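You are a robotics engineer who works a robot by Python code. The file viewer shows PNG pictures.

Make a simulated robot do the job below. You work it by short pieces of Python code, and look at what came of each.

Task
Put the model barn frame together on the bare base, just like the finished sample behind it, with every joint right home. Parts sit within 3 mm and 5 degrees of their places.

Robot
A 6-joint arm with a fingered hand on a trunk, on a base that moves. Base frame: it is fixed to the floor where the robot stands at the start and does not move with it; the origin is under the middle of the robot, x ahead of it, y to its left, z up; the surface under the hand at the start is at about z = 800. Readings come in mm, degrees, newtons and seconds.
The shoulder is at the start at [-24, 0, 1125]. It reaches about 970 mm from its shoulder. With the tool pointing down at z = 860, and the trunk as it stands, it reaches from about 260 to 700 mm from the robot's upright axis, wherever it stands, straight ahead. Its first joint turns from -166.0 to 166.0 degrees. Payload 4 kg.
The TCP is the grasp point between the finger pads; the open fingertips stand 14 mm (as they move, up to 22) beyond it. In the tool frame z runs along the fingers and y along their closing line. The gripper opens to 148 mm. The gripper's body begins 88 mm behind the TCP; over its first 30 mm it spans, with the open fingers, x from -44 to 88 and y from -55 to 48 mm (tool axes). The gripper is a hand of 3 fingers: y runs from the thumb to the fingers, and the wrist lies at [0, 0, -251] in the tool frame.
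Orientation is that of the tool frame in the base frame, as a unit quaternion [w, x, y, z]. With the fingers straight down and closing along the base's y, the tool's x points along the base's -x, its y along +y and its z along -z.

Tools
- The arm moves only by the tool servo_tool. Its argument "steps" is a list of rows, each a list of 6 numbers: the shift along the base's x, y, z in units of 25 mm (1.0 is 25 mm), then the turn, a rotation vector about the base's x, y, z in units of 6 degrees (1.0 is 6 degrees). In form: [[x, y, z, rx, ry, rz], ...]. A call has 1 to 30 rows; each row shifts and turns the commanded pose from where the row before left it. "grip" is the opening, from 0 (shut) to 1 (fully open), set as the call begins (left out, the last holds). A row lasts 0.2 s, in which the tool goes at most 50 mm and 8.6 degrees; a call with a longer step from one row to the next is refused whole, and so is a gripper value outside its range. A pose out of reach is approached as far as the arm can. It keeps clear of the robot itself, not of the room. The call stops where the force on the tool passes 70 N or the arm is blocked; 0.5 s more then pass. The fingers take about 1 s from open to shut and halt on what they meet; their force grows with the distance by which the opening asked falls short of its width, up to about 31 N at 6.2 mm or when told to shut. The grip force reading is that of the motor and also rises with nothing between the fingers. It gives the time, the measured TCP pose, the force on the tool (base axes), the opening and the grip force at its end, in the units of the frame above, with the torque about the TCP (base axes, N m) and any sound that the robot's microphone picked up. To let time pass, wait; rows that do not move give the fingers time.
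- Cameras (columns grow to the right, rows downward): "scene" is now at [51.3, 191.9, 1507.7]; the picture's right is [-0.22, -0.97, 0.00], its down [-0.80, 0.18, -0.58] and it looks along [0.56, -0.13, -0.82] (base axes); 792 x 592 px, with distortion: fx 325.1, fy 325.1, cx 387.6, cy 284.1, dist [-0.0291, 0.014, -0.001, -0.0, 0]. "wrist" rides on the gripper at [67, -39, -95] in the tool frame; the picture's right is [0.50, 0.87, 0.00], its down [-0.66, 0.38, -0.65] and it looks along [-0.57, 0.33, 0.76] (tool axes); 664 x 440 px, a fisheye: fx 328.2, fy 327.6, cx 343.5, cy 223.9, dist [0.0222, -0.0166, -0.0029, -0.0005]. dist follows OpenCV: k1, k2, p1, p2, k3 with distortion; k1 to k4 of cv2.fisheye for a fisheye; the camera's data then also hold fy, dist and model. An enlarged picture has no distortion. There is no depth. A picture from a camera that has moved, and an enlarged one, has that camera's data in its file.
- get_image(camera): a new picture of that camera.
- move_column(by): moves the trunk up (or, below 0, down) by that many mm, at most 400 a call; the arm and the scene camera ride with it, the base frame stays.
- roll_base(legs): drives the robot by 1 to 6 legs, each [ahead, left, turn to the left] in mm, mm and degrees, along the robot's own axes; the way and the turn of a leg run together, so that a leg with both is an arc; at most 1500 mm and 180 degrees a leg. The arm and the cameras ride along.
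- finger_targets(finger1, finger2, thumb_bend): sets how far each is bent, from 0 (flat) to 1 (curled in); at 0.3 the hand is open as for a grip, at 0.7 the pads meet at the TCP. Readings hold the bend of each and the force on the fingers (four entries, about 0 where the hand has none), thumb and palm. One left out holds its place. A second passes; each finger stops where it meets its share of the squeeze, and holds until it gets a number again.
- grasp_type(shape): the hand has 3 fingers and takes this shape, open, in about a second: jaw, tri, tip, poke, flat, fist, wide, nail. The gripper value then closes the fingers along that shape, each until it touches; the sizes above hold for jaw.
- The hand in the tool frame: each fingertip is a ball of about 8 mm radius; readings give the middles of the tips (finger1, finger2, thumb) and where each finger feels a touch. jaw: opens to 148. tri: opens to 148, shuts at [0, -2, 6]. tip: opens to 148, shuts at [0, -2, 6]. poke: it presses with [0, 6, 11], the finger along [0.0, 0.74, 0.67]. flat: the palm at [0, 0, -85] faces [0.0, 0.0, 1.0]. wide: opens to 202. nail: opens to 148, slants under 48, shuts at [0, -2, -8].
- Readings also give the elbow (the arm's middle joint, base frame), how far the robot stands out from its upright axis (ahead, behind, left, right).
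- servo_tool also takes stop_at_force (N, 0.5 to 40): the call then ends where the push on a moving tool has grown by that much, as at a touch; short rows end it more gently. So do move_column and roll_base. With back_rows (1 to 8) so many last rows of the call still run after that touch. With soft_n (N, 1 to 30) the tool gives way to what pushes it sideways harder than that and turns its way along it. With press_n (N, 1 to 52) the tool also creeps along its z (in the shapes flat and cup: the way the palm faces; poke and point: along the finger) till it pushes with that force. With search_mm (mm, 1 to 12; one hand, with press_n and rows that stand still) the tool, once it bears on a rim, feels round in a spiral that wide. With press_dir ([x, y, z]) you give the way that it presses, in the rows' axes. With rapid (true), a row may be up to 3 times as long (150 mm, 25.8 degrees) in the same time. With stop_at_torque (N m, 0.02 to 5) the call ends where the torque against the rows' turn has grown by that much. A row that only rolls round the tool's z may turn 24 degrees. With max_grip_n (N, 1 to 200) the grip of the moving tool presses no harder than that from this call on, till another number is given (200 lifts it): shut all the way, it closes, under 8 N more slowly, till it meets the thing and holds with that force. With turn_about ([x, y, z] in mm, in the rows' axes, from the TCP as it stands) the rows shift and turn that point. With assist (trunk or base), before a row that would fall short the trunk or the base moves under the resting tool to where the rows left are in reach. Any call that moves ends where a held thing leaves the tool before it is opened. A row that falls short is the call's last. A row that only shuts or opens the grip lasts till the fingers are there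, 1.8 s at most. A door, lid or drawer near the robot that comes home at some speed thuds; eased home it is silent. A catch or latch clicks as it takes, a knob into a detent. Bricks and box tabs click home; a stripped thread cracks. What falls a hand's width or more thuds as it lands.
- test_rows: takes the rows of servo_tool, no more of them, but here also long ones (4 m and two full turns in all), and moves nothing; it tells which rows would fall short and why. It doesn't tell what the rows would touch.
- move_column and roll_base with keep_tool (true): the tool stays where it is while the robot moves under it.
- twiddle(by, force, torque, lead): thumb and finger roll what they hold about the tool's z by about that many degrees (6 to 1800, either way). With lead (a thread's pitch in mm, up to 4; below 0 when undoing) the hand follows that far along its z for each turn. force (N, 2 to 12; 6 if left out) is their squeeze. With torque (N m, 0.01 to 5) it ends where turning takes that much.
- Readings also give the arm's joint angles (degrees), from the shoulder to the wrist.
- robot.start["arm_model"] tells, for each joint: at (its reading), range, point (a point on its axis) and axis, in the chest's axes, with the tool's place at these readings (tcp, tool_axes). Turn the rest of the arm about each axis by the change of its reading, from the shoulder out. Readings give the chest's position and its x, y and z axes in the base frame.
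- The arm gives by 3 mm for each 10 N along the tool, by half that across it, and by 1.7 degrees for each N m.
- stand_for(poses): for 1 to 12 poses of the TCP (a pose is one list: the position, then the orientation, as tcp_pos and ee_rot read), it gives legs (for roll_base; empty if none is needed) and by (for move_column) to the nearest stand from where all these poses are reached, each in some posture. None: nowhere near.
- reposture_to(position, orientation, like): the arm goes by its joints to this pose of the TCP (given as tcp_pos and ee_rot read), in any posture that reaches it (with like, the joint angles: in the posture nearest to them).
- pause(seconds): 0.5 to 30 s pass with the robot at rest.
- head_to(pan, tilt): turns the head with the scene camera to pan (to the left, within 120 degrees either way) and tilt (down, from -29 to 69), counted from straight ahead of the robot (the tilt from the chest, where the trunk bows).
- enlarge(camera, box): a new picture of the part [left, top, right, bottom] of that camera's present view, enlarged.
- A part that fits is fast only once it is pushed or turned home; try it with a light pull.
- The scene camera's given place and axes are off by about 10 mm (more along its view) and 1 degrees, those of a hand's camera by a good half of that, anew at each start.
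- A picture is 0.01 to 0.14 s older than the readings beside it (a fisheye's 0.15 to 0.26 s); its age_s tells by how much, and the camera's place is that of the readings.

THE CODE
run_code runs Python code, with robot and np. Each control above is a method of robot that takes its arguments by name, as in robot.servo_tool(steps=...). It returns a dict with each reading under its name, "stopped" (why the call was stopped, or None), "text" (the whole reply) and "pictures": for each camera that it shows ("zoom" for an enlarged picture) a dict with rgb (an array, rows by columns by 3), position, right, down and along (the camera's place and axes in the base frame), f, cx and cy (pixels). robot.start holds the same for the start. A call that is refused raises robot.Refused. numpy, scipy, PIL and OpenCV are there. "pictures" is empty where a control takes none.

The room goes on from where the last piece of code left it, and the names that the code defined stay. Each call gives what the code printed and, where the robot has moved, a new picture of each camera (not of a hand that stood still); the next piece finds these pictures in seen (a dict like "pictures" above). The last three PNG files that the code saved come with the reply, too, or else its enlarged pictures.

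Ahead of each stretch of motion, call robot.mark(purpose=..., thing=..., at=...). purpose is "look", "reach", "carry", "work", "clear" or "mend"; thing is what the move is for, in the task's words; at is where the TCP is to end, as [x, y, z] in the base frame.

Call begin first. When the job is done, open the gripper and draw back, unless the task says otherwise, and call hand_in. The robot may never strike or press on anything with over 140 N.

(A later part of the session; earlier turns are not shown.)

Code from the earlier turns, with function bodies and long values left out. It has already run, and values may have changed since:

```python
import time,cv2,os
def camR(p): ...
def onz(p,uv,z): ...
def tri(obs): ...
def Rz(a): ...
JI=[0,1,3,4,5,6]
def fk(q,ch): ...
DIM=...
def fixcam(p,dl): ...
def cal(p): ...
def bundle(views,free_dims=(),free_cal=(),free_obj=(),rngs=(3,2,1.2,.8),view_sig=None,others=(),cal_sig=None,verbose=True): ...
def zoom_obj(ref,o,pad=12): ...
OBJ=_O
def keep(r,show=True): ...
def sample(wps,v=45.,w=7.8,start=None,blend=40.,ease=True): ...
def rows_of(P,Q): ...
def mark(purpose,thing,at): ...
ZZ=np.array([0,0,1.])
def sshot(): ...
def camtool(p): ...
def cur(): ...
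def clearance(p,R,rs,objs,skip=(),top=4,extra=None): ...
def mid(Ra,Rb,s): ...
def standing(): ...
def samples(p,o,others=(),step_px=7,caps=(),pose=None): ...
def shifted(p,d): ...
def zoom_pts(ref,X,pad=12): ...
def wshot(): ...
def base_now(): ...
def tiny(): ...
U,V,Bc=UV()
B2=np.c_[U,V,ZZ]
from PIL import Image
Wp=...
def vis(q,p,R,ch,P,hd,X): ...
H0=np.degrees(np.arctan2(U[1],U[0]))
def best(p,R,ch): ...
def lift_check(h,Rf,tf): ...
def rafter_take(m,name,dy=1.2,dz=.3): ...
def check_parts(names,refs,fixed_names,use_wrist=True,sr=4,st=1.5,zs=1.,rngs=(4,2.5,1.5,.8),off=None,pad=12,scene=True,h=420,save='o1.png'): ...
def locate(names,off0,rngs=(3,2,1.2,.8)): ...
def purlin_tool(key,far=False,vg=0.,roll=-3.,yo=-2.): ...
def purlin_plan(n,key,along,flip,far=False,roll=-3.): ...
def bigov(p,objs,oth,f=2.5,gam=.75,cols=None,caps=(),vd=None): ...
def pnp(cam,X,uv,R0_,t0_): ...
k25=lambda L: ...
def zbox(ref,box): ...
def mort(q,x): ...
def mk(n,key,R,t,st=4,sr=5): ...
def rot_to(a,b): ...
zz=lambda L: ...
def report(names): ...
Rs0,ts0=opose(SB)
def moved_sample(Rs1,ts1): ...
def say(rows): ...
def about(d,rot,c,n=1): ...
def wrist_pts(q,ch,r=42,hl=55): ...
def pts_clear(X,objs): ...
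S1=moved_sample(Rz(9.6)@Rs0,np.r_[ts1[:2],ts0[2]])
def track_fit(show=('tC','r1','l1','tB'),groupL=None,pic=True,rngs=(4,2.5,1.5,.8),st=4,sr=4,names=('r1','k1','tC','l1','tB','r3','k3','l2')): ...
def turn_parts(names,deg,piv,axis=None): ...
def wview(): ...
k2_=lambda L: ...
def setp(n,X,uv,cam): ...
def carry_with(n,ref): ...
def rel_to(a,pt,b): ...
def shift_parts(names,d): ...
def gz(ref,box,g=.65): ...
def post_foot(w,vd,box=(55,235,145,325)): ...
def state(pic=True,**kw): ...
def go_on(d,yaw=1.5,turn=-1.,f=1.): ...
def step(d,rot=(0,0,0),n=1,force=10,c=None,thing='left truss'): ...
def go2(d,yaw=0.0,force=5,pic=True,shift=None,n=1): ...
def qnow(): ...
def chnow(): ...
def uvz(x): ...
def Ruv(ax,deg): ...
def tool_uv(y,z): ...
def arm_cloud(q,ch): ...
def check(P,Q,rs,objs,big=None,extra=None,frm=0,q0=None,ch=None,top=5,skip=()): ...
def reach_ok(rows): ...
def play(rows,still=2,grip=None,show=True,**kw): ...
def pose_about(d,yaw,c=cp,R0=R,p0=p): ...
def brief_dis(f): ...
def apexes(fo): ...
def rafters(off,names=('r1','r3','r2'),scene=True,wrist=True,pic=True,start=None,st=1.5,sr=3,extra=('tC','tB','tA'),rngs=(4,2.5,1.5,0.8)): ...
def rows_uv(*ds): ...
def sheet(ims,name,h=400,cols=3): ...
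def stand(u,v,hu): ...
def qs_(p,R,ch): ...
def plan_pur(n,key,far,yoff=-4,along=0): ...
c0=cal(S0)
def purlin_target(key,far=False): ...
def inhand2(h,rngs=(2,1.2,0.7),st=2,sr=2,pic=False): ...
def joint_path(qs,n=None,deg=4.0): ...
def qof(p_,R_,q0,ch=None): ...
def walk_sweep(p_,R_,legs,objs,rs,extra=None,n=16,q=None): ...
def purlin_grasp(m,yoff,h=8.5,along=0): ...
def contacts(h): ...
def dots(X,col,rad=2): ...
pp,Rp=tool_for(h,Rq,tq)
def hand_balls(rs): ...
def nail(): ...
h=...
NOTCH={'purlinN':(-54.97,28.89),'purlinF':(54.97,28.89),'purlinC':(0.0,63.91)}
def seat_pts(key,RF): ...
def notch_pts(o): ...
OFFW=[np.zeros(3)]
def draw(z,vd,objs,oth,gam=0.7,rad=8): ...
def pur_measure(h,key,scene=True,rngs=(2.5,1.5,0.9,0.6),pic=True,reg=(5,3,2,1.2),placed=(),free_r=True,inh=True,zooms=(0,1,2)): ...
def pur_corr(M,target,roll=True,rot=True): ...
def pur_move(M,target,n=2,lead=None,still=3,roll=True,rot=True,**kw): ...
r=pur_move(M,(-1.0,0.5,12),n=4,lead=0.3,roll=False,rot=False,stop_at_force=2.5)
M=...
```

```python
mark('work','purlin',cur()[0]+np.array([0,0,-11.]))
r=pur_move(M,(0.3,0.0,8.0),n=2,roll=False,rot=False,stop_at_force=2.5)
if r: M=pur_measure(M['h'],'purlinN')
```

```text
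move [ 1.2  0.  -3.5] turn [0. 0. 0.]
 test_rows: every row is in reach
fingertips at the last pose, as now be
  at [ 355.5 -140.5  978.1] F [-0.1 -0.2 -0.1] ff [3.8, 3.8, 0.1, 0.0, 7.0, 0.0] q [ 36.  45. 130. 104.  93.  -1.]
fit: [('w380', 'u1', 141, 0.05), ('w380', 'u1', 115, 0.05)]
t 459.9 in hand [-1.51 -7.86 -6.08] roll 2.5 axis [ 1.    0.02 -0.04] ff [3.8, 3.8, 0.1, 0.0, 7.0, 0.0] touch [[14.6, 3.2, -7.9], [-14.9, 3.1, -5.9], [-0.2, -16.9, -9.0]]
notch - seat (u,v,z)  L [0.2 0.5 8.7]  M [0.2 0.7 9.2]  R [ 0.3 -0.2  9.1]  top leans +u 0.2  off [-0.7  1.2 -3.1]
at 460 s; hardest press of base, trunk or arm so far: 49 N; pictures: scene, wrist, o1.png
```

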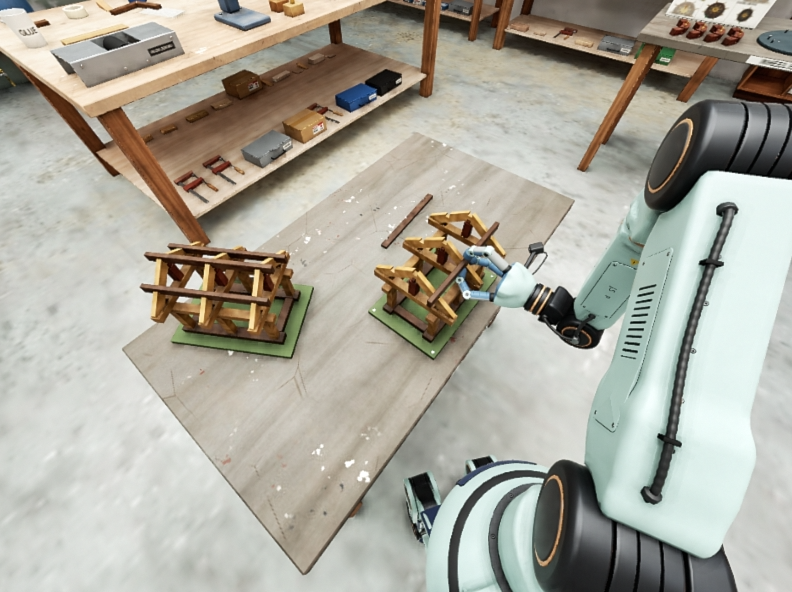

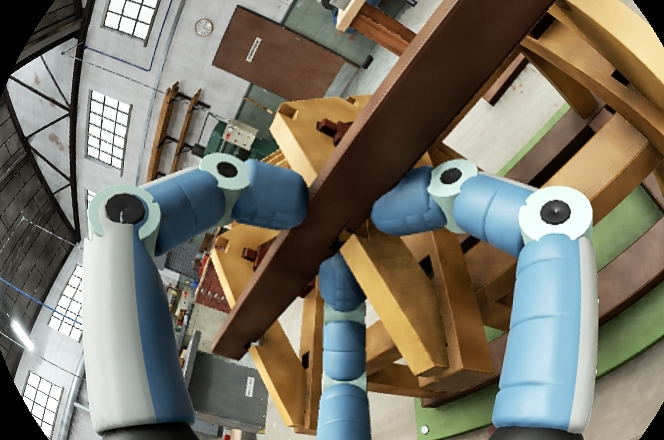

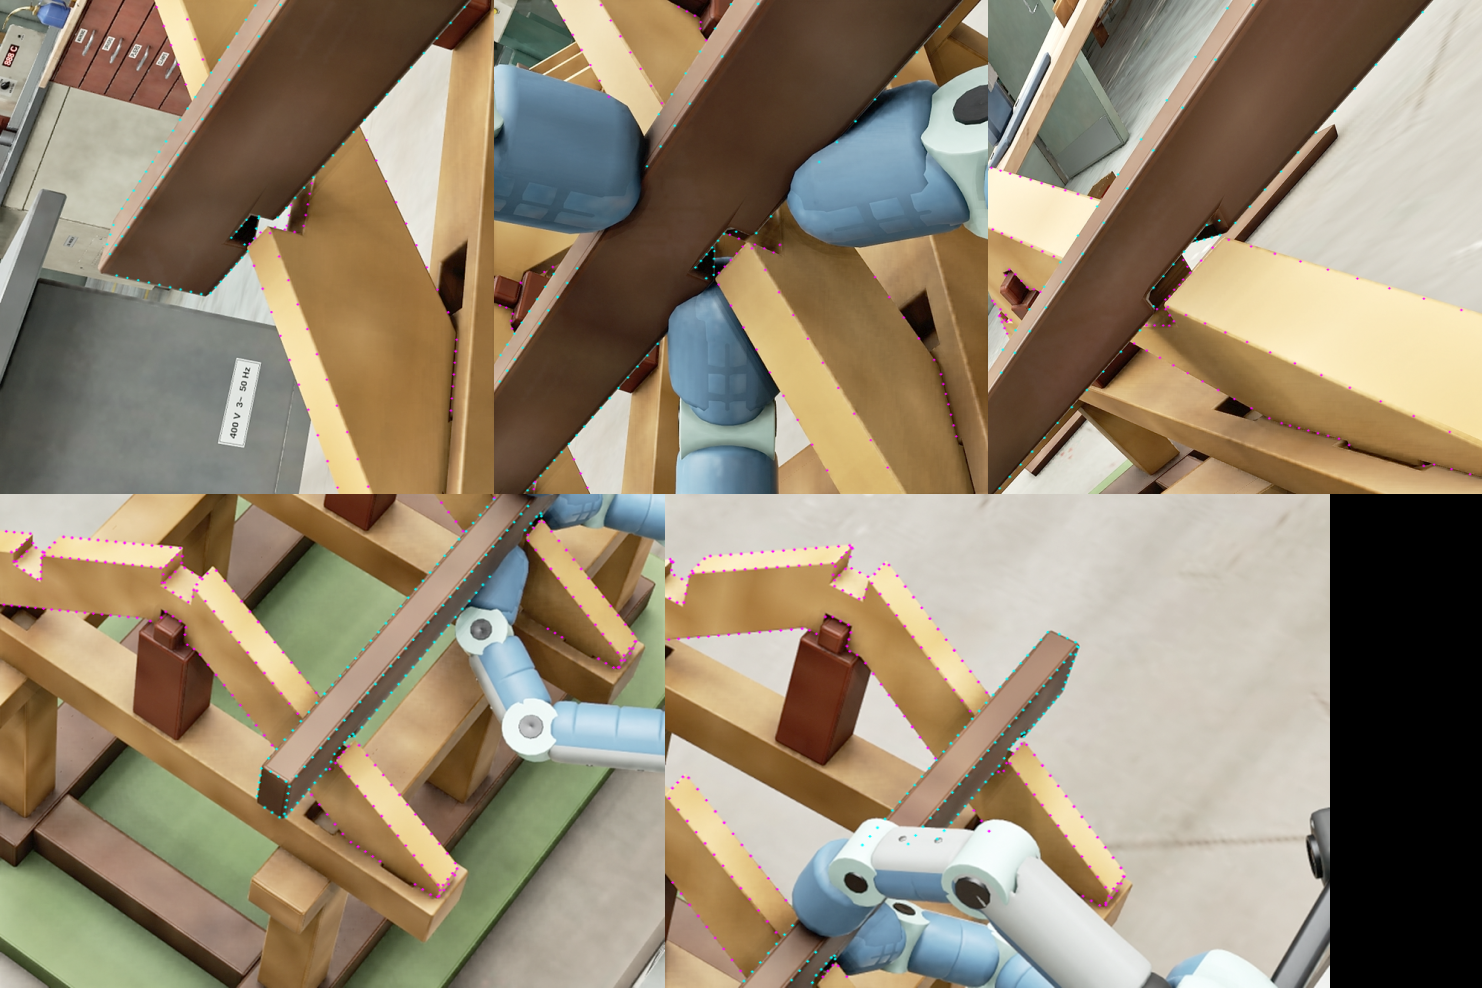

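```python
rows=rows_uv((-0.1,-0.3,-2.0),(0,0,-2),(0,0,-2),(0,0,-1.5),(0,0,-1.5),(0,0,-1.2))
if reach_ok(rows):
    r=play(rows,still=2,stop_at_force=2.5)
    M=pur_measure(M['h'],'purlinN')
```

```text
test_rows: every row is in reach
fingertips at the last pose, as now be
  STOPPED stopped in row 7: the force on the tool changed by as much as was asked; the commanded pose now lies on the row's line, as far along as the tool got
  at [ 355.8 -139.2  969.3] F [ 0.2  0.3 -0.4] ff [3.5, 3.5, 0.1, 0.0, 7.4, 0.1] q [ 36.  47. 130. 104.  93.  -2.]
fit: [('w383', 'u1', 127, 0.06), ('w383', 'u1', 105, 0.05)]
t 461.9 in hand [-0.84 -8.59 -6.22] roll 3.1 axis [ 1.    0.02 -0.04] ff [3.5, 3.5, 0.1, 0.0, 7.4, 0.1] touch [[14.9, 3.4, -7.2], [-15.3, 2.0, -5.4], [0.3, -17.4, -9.3]]
notch - seat (u,v,z)  L [0.2 0.3 0.2]  M [0.3 0.6 0.4]  R [ 0.4  0.1 -0.1]  top leans +u -0.4  off [-1.1  0.5 -4. ]
at 462 s; hardest press of base, trunk or arm so far: 49 N; pictures: scene, wrist, o1.png
```

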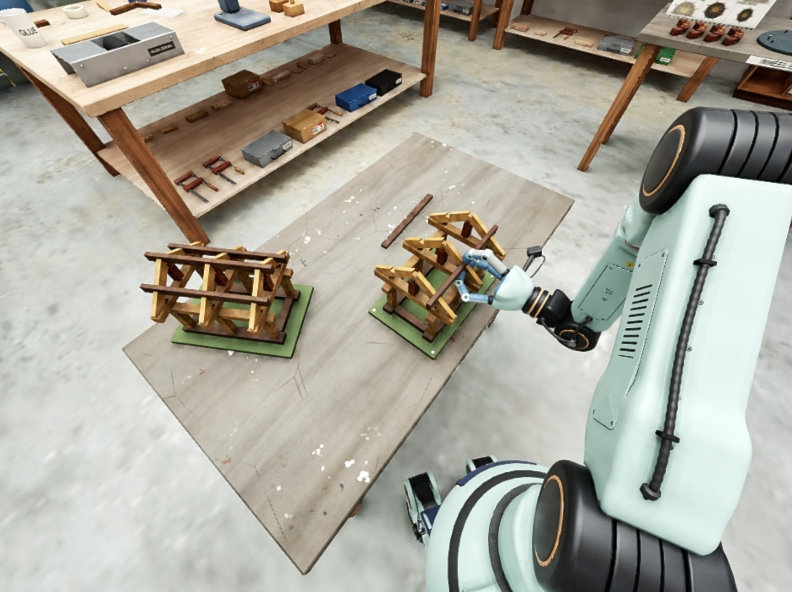

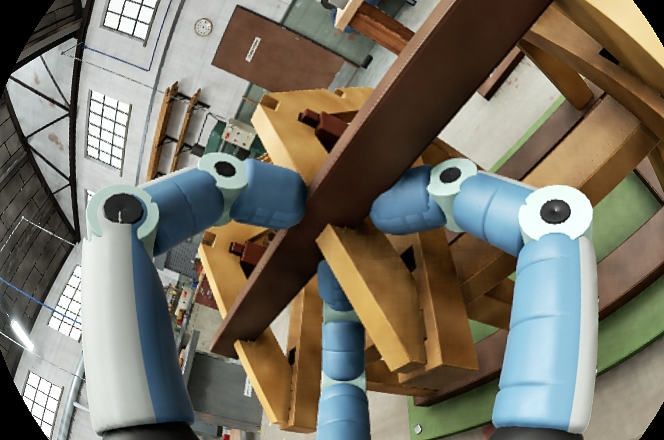

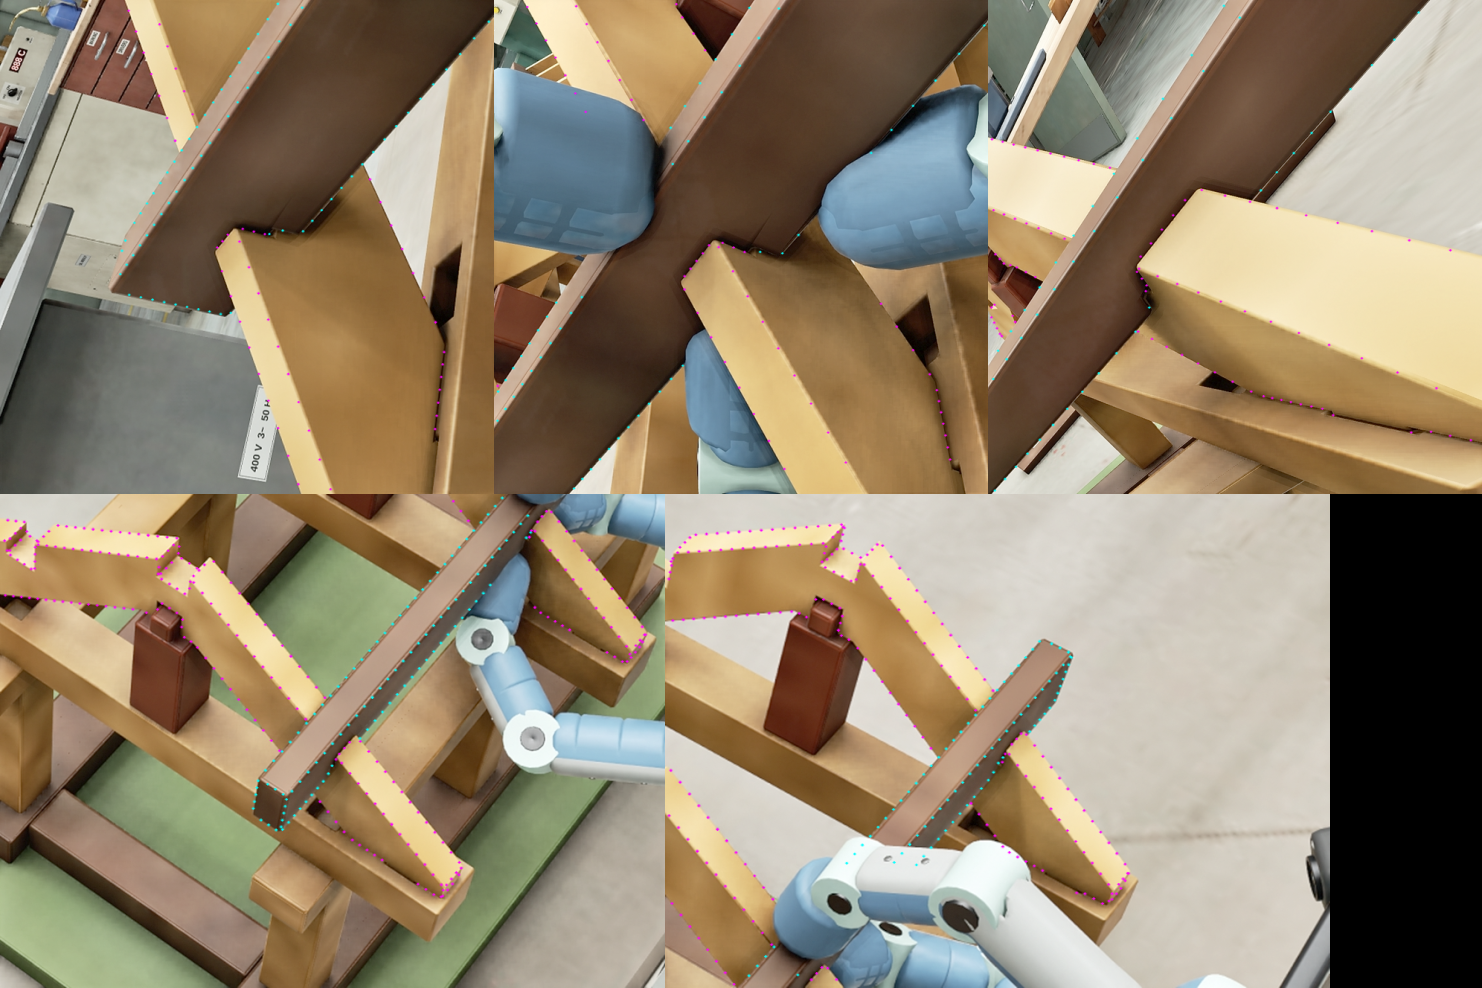

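```python
def put_purlin(name,key,M):
    b=M['b']
    OBJ[name]=dict(name=name,kind='purlin',key=key,R=b['R'].copy(),t=b['t'].copy())
    for k,o in M['RF'].items(): OBJ[k]['R']=o['R'].copy(); OBJ[k]['t']=o['t'].copy()
put_purlin('u1','purlinN',M)
print(standing())
WF=[OBJ[k] for k in set(standing())|{'u1'}]+[OBJ['base']]
p,R=cur(); ch=chnow(); pw=M['pw']
def nail_tips(g):
    r_=(148*g+16)/2*1.0
    return dict(tips=[[0.866*r_,0.5*r_,-8.3],[-0.866*r_,0.5*r_,-8.3],[0,-r_,-8.3]])
for dz in (0.5,1.5,2.5):
    print(dz,clearance(pw+ZZ*dz,M['Rw'],nail_tips(0.28),WF,top=5))
qT=np.array([25.,-2,0,112,3,62,-20])
pT,RT=fk(qT,ch)[:2]; print(uvz(pT),(B2.T@RT).round(2).tolist())
p1=p+B2@np.array([0,0,1.8]); p2=p1+B2@np.array([-42,0,3]); p3=p2+B2@np.array([-15,0,90.])
q3=qof(p3,R,qnow()); print(q3[JI].round(0))
qsj=joint_path([q3,qT],deg=14)[1:]
wps=[(p2,R),(p3,R)]
for i,q in enumerate(qsj):
    a_,b_=fk(q,ch)[:2]; s_=(i+1)/len(qsj)
    a_=a_.copy(); a_[2]=max(a_[2],p3[2]+(pT[2]-p3[2])*s_**0.6); wps.append((a_,b_))
print([uvz(w_[0]).round(0).tolist() for w_ in wps])
P,Q=sample(wps,v=38,w=7.4,blend=12,start=(p1,R))
c=check(P+OFFW[0],Q,nail_tips(0.28),WF,big=WF,frm=0)
rows0=rows_uv((0,0,0.9),(0,0,0.9),(0,0,0)); rows=rows_of(P,Q); print(np.round(np.array(rows[:4])[:,:3]@B2*25,1)); ok=reach_ok(rows0+rows)
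tiny()
```

```text
['pA', 'tA', 'pB', 'k1', 'k2', 'pC', 'pD', 'pE', 'pF', 'k3', 'l1', 'l2', 'tB', 'tC', 'u1', 'r1', 'r2', 'r3']
0.5 [('u1', (4.5, 'f1tip')), ('l2', (5.9, 'f2d')), ('r3', (8.5, 'thtip')), ('tB', (11.1, 'f2tip')), ('pE', (17.8, 'f2tip'))]
1.5 [('u1', (3.5, 'f1tip')), ('l2', (6.9, 'f2d')), ('r3', (9.4, 'thtip')), ('tB', (11.7, 'f2tip')), ('pE', (18.5, 'f2tip'))]
2.5 [('u1', (2.5, 'f1tip')), ('l2', (7.9, 'f2d')), ('r3', (10.2, 'thtip')), ('tB', (12.4, 'f2tip')), ('pE', (19.2, 'f2tip'))]
[ 214.2 -161.2 1122. ] [[0.69, 0.72, 0.0], [0.72, -0.69, -0.02], [-0.02, 0.02, -1.0]]
[ 47.  31. 136.  94.  93.   8.]
[[314.0, -139.0, 974.0], [299.0, -139.0, 1064.0], [310.0, -95.0, 1082.0], [305.0, -62.0, 1091.0], [288.0, -46.0, 1099.0], [264.0, -51.0, 1106.0], [241.0, -75.0, 1111.0], [224.0, -114.0, 1117.0], [214.0, -161.0, 1122.0]]
n 27 ikerr 0.00 q end [ 25.  -2. 113.   3.  61. -20.] min [ 25.  -2. 112.   3.  61. -20.] max [ 46.  47. 135. 104.  94.   6.] maxstep 6.3
 hand [('u1', (3.1, 'f1tip', 0)), ('l2', (7.2, 'f2d', 0)), ('r3', (9.5, 'thtip', 0)), ('tB', (11.9, 'f2tip', 0)), ('pE', (18.7, 'f2tip', 0))]
 arm [('tB', (144.1, 0)), ('r3', (204.9, 3))]
[[-16.4   0.    1.2]
 [-26.1   0.    9. ]
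 [ -6.7   0.   35.9]
 [ -6.    0.   36.1]]
 test_rows: every row is in reach
fingertips at the last pose, as now be
at 462 s; hardest press of base, trunk or arm so far: 49 N; pictures: scene, wrist, o1.png
```

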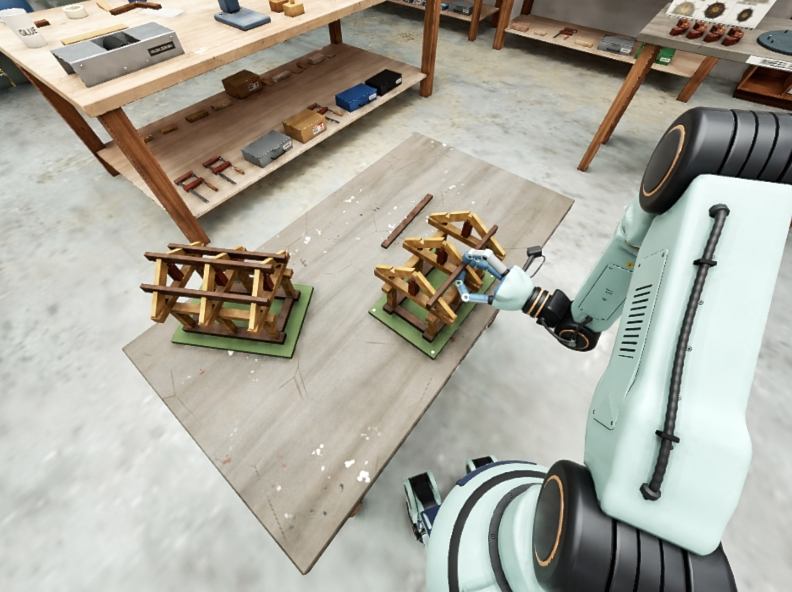

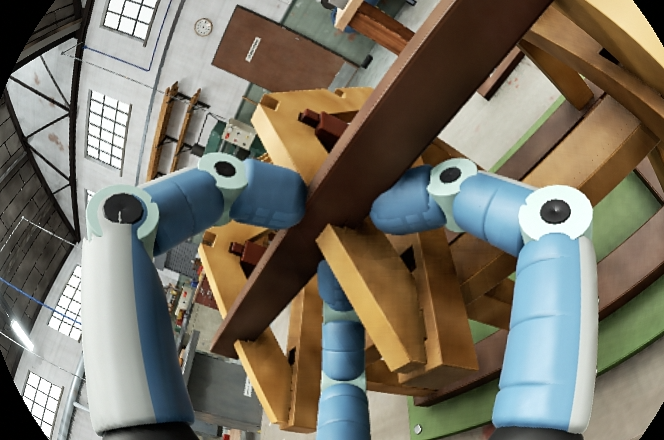

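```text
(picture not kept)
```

```python
mark('clear','purlin',pT)
r=play([[0.]*6],still=1,grip=0.29); print(r['fingertips'],r.get('touch'))
T=np.array(r['fingertips'],float); hh=M['h']; print(((T-hh['tt'])@hh['Rt']).round(1))
if max(r['finger forces'])<0.6:
    lead=rows_uv((-5,0,0.3),(-12,0,0.5),(-17,0,1.0))
    p,R=cur(); ps=p+B2@np.array([-34,0,1.8])
    P,Q=sample([(ps+B2@np.array([-14,0,10.]),R)]+wps[1:],v=38,w=7.4,blend=12,start=(ps,R),ease=False)
    c=check(P+OFFW[0],Q,nail(),WF,big=WF,frm=0)
    rows=lead+list(rows_of(P,Q))
    if reach_ok(rows) and c['hand']>4:
        r=play(rows,still=2)
tiny()
```

```text
at [ 355.8 -139.1  969.3] F [ 0.2 -0.1  0.3] ff [0.0, 0.1, 0.0, 0.0, 0.0, 0.0] q [ 36.  47. 130. 104.  93.  -2.]
[[24.4, 15.2, -8.0], [-25.3, 15.1, -7.9], [0.8, -30.0, -7.6]] None
[[ 25.9 -23.1   2.1]
 [-23.8 -24.1   3.8]
 [  1.2  21.5   0.2]]
n 24 ikerr 0.00 q end [ 25.  -2. 113.   3.  61. -20.] min [ 25.  -2. 112.   3.  61. -20.] max [ 47.  47. 135.  99.  94.   7.] maxstep 6.5
 hand [('r3', (12.0, 'f2tip', 0)), ('tB', (12.1, 'f2tip', 0)), ('l2', (21.7, 'f1d', 0)), ('u1', (24.9, 'f1tip', 0)), ('pE', (29.7, 'f2tip', 0))]
 arm [('tB', (179.1, 0)), ('r3', (218.8, 2))]
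 test_rows: every row is in reach
fingertips at the last pose, as now be
  at [ 214.2 -161.6 1121.5] F [ 0.2 -0.4 -0.6] ff [0.0, 0.0, 0.0, 0.0, 0.1, 0.1] q [ 25.  -2. 112.   3.  62. -20.]
at 469 s; hardest press of base, trunk or arm so far: 49 N; pictures: scene, wrist, o1.png
```

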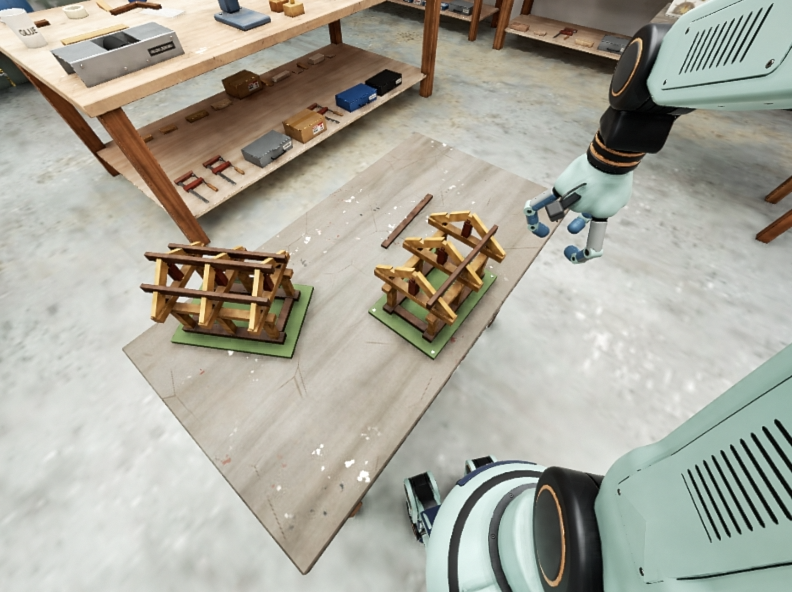

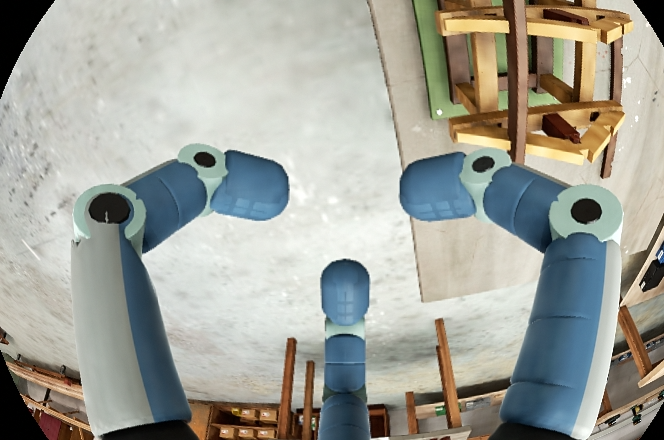

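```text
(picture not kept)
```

```python
F5,d=rafters(np.zeros(3),wrist=False,sr=2,extra=('u1','tC','tB','tA'),pic=True)
N=notch_pts(F5['u1']); S=seat_pts('purlinN',F5); print(((N-S)@B2).round(1))
s=sshot(); z=zoom_pts(s,np.array([o['t'] for o in S1]),120)
Image.fromarray(z['rgb']).resize((1400,int(1400*z['rgb'].shape[0]/z['rgb'].shape[1])),Image.LANCZOS).save('o2.png')
print(uvz(ts0),(B2.T@Rs0).round(2))
```

```text
rafterL apex [0.7 0.2 1.3] far notch [ 0.7 -0.4  1.4] near notch [0.7 0.4 1.2] far foot [ 0.8 -0.8  1.4] near foot [0.8 0.5 1.1]
rafterM apex [ 0.7 -0.   1. ] far notch [ 0.8 -0.5  1.2] near notch [ 0.8 -0.1  0.9] far foot [ 0.9 -0.9  1.2] near foot [ 0.9 -0.2  0.8]
rafterR apex [ 0.7 -0.1  1.2] far notch [ 0.8 -0.5  1.3] near notch [0.8 0.1 1.1] far foot [ 0.8 -0.8  1.4] near foot [0.8 0.1 1.1]
purlinN [ 1.  -0.1  0.6] tieL [ 0.2 -0.4  0.2] tieM [ 0.2 -0.5  0.6] tieR [-0.  0.  1.] 
[[ 0.4 -0.5 -1.1]
 [ 0.2 -0.  -0.3]
 [ 0.  -0.2  0. ]]
[646.8 241.  800.8] [[ 0.38  0.93  0.  ]
 [-0.93  0.38  0.  ]
 [ 0.    0.    1.  ]]
at 469 s; hardest press of base, trunk or arm so far: 49 N; pictures: o1.png, o2.png
```

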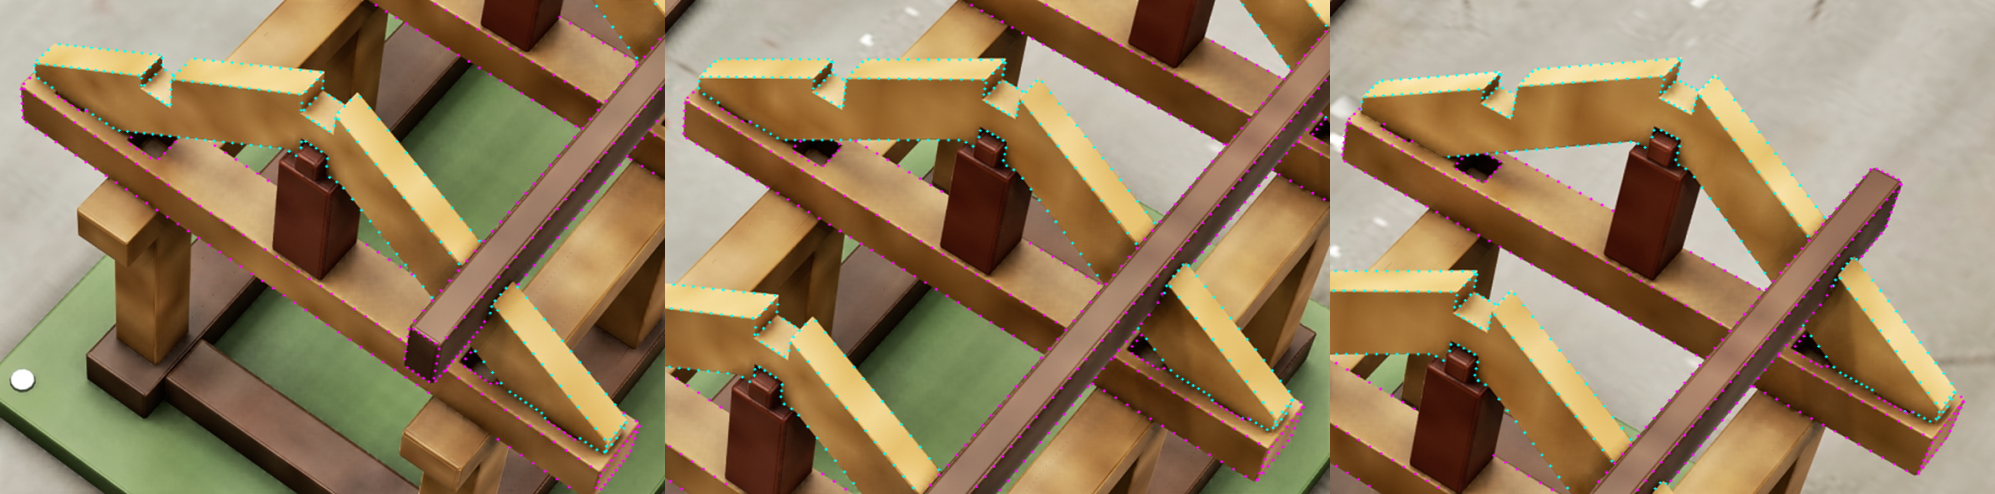

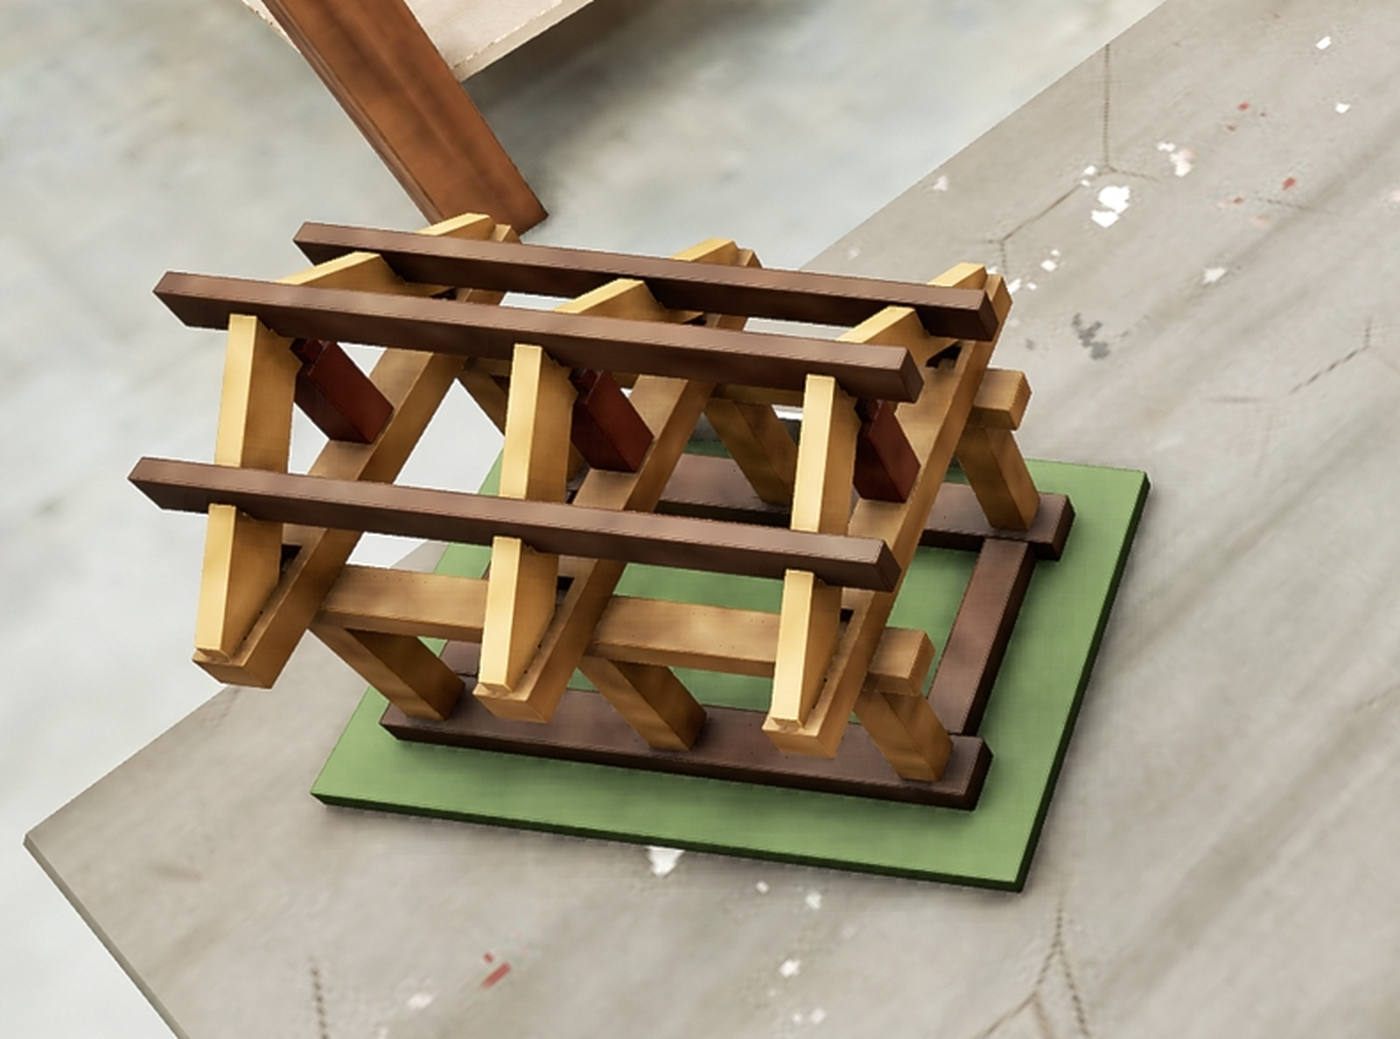

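```python
for k,o in F5.items():
    if k in('r1','r3','r2','u1'):
        OBJ[k]['t']=(OBJ[k]['t']+o['t'])/2; OBJ[k]['R']=mid(OBJ[k]['R'],o['R'],0.5)
SB_pic=sshot()
mark('look','the floor round the bench',cur()[0])
r=robot.head_to(pan=80,tilt=45); keep(r,False)
sL=sshot(); Image.fromarray(sL['rgb']).resize((1584,1184),Image.LANCZOS).save('o1.png'); print(uvz(sL['position']),uvz(np.array(sL['along'])*100))
```

```text
[ 213.9  418.2 1522.4] [ 52.3  47.6 -70.7]
at 471 s; hardest press of base, trunk or arm so far: 49 N; pictures: scene, wrist, o1.png
```

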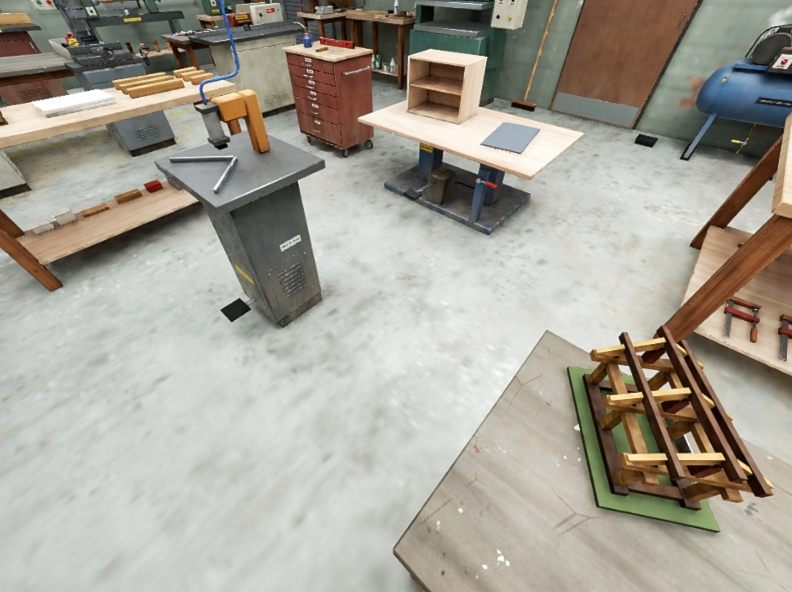

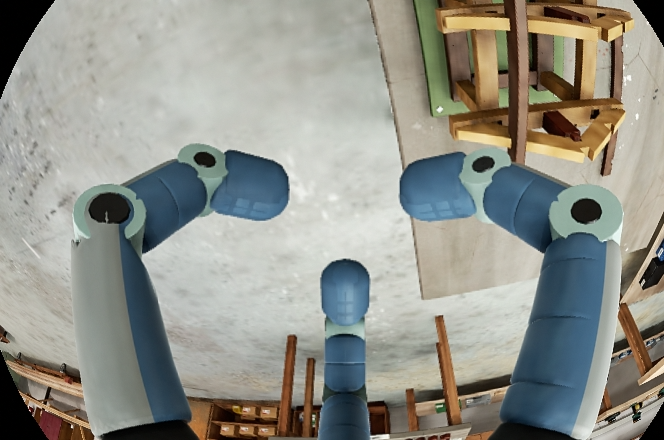

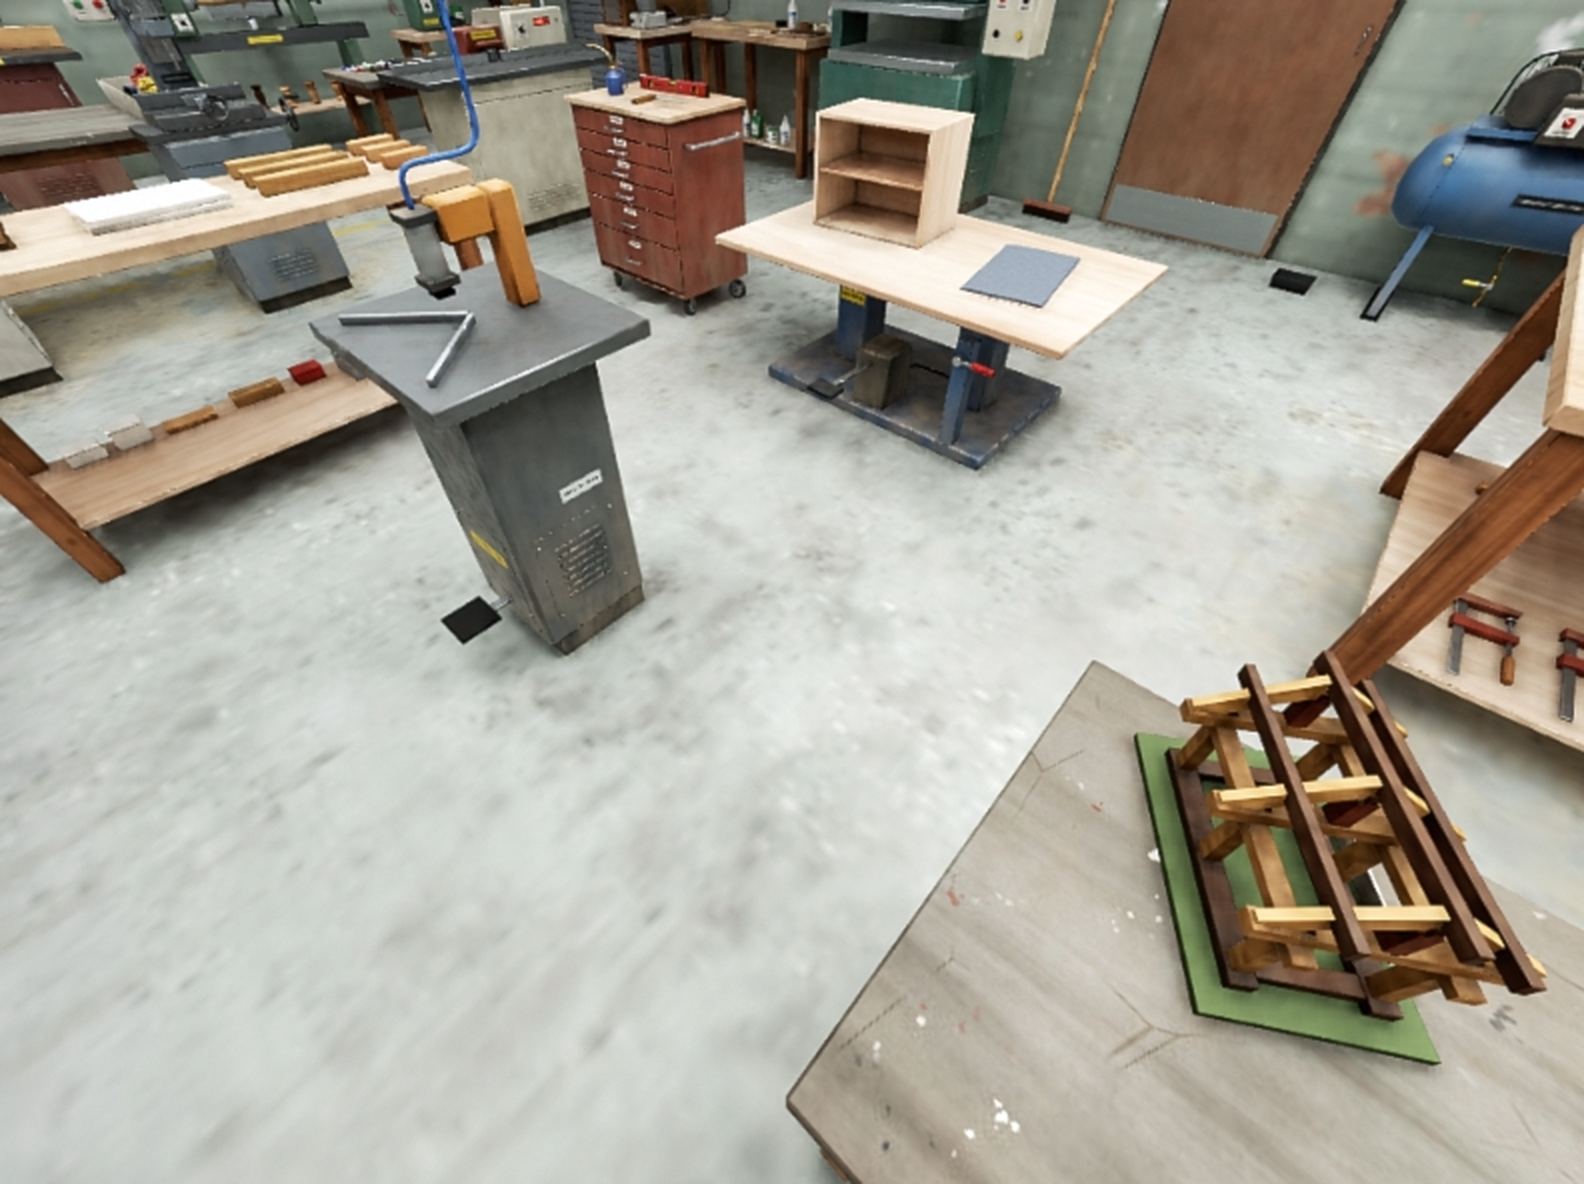

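```python
cL=cal(sL)
def fl(uv,z=0,c=None): return uvz(onz(cL if c is None else c,(uv[0]/2-.25,uv[1]/2-.25),z))[0].round(0)
print('machine base',fl((565,655)),fl((643,600)),'pedal',fl((465,642)),fl((442,622)))
for z_ in (800,850,900,950): print('machine top',z_,fl((437,425),z_),fl((648,335),z_),fl((312,325),z_),'column top',fl((597,362),z_),fl((462,425),z_))
print('blue base',fl((978,468)),fl((1058,405)),fl((770,378)))
for z_ in (600,650,700): print('side top',z_,fl((1060,357),z_),fl((718,243),z_),fl((1165,268),z_))
print('left bench leg',fl((105,580)))
print('table corners',fl((1093,661),800.8),fl((787,1101),800.8))
print('tri side top',uvz(tri([(cL,(530,176)),(c0,(29,167))])[0]))
```

```text
machine base [ 638. 1665.    0.] [ 932. 1662.    0.] pedal [ 463. 1930.    0.] [ 455. 2056.    0.]
machine top 800 [ 580. 1704.  800.] [1124. 1686.  800.] [ 590. 2391.  800.] column top [ 958. 1670.  800.] [ 614. 1665.  800.]
machine top 850 [ 554. 1616.  850.] [1062. 1600.  850.] [ 564. 2257.  850.] column top [ 907. 1585.  850.] [ 586. 1580.  850.]
machine top 900 [ 529. 1529.  900.] [1000. 1514.  900.] [ 538. 2122.  900.] column top [ 856. 1500.  900.] [ 559. 1495.  900.]
machine top 950 [ 504. 1441.  950.] [ 937. 1427.  950.] [ 512. 1988.  950.] column top [ 805. 1414.  950.] [ 531. 1410.  950.]
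blue base [2248. 1226.    0.] [2890. 1197.    0.] [2218. 2300.    0.]
side top 600 [2095. 1007.  600.] [2081. 2446.  600.] [3005. 1018.  600.]
side top 650 [1994.  975.  650.] [1981. 2338.  650.] [2855.  986.  650.]
side top 700 [1893.  944.  700.] [1880. 2229.  700.] [2705.  954.  700.]
left bench leg [-216. 3068.    0.]
table corners [898. 461. 801.] [257. 459. 801.]
tri side top [2243.4 1057.6  535.4]
at 471 s; hardest press of base, trunk or arm so far: 49 N; pictures: none, as the robot has not moved
```

```python
def legs_via(stands):
    b,a=base_now(); out=[]
    for u,v,hu in stands:
        Pn=Wp(u,v,0); hd=hu+H0; th=hd-a
        D=Rz(-a-th/2)@(Pn-b); D=D/np.sinc(np.radians(th/2)/np.pi)
        out.append([float(D[0]),float(D[1]),float(th)]); b,a=Pn,hd
    return out
LEGS_UV=[(295,346,358,409),(797,848,358,409),(295,346,-684,-633),(797,848,-684,-633)]
def route_clear(path):
    def boxd(P,b): return np.hypot(np.maximum(0,np.maximum(b[0]-P[:,0],P[:,0]-b[1])),np.maximum(0,np.maximum(b[2]-P[:,1],P[:,1]-b[3]))).min()
    print(' axis to top %.0f'%boxd(path,(255,895,-730,460)),'to legs',[int(boxd(path,b)) for b in LEGS_UV],'to back bench %.0f'%boxd(path,(1800,2700,-2500,60)),'machine %.0f'%boxd(path,(450,1130,1600,2400)))
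L=legs_via([(0,620,-45),(1220,860,-140)]); print(np.round(L))
p,R=cur()
dmin,path=walk_sweep(p,R,L,WF+S1,nail(),n=24,q=qnow()); route_clear(path)
if dmin>50:
    mark('look','fallen purlin',p)
    keep(robot.head_to(pan=10,tilt=55),False)
    bE=Wp(1220,860,0); aE=-140+H0; b,a=base_now()
    mark('mend','fallen purlin',bE+Rz(aE-a)@(p-b))
    r=robot.roll_base(legs=L); keep(r,False)
    print(r['stopped'],uvz(base_now()[0]),base_now()[1]-H0,[l for l in r['text'].split('\n') if any(w_ in l for w_ in('leant','heard','bump'))])
sF=sshot(); Image.fromarray(sF['rgb']).resize((1584,1184),Image.LANCZOS).save('o1.png')
```

```text
[[-325.  311.   -7.]
 [-329. 1359.  -95.]]
 sweep [('u1', (161.3, 'f1d', 1)), ('r3', (167.8, 'f1d', 1)), ('r1', (178.6, 'f1d', 5)), ('k3', (188.7, 'f1d', 1))] end [1220.  860. -140.]
 axis to top 218 to legs [277, 581, 863, 1121] to back bench 988 machine 576
None [1213.1  839.3    0. ] -141.71285478220958 []
at 488 s; hardest press of base, trunk or arm so far: 49 N; pictures: scene, wrist, o1.png
```

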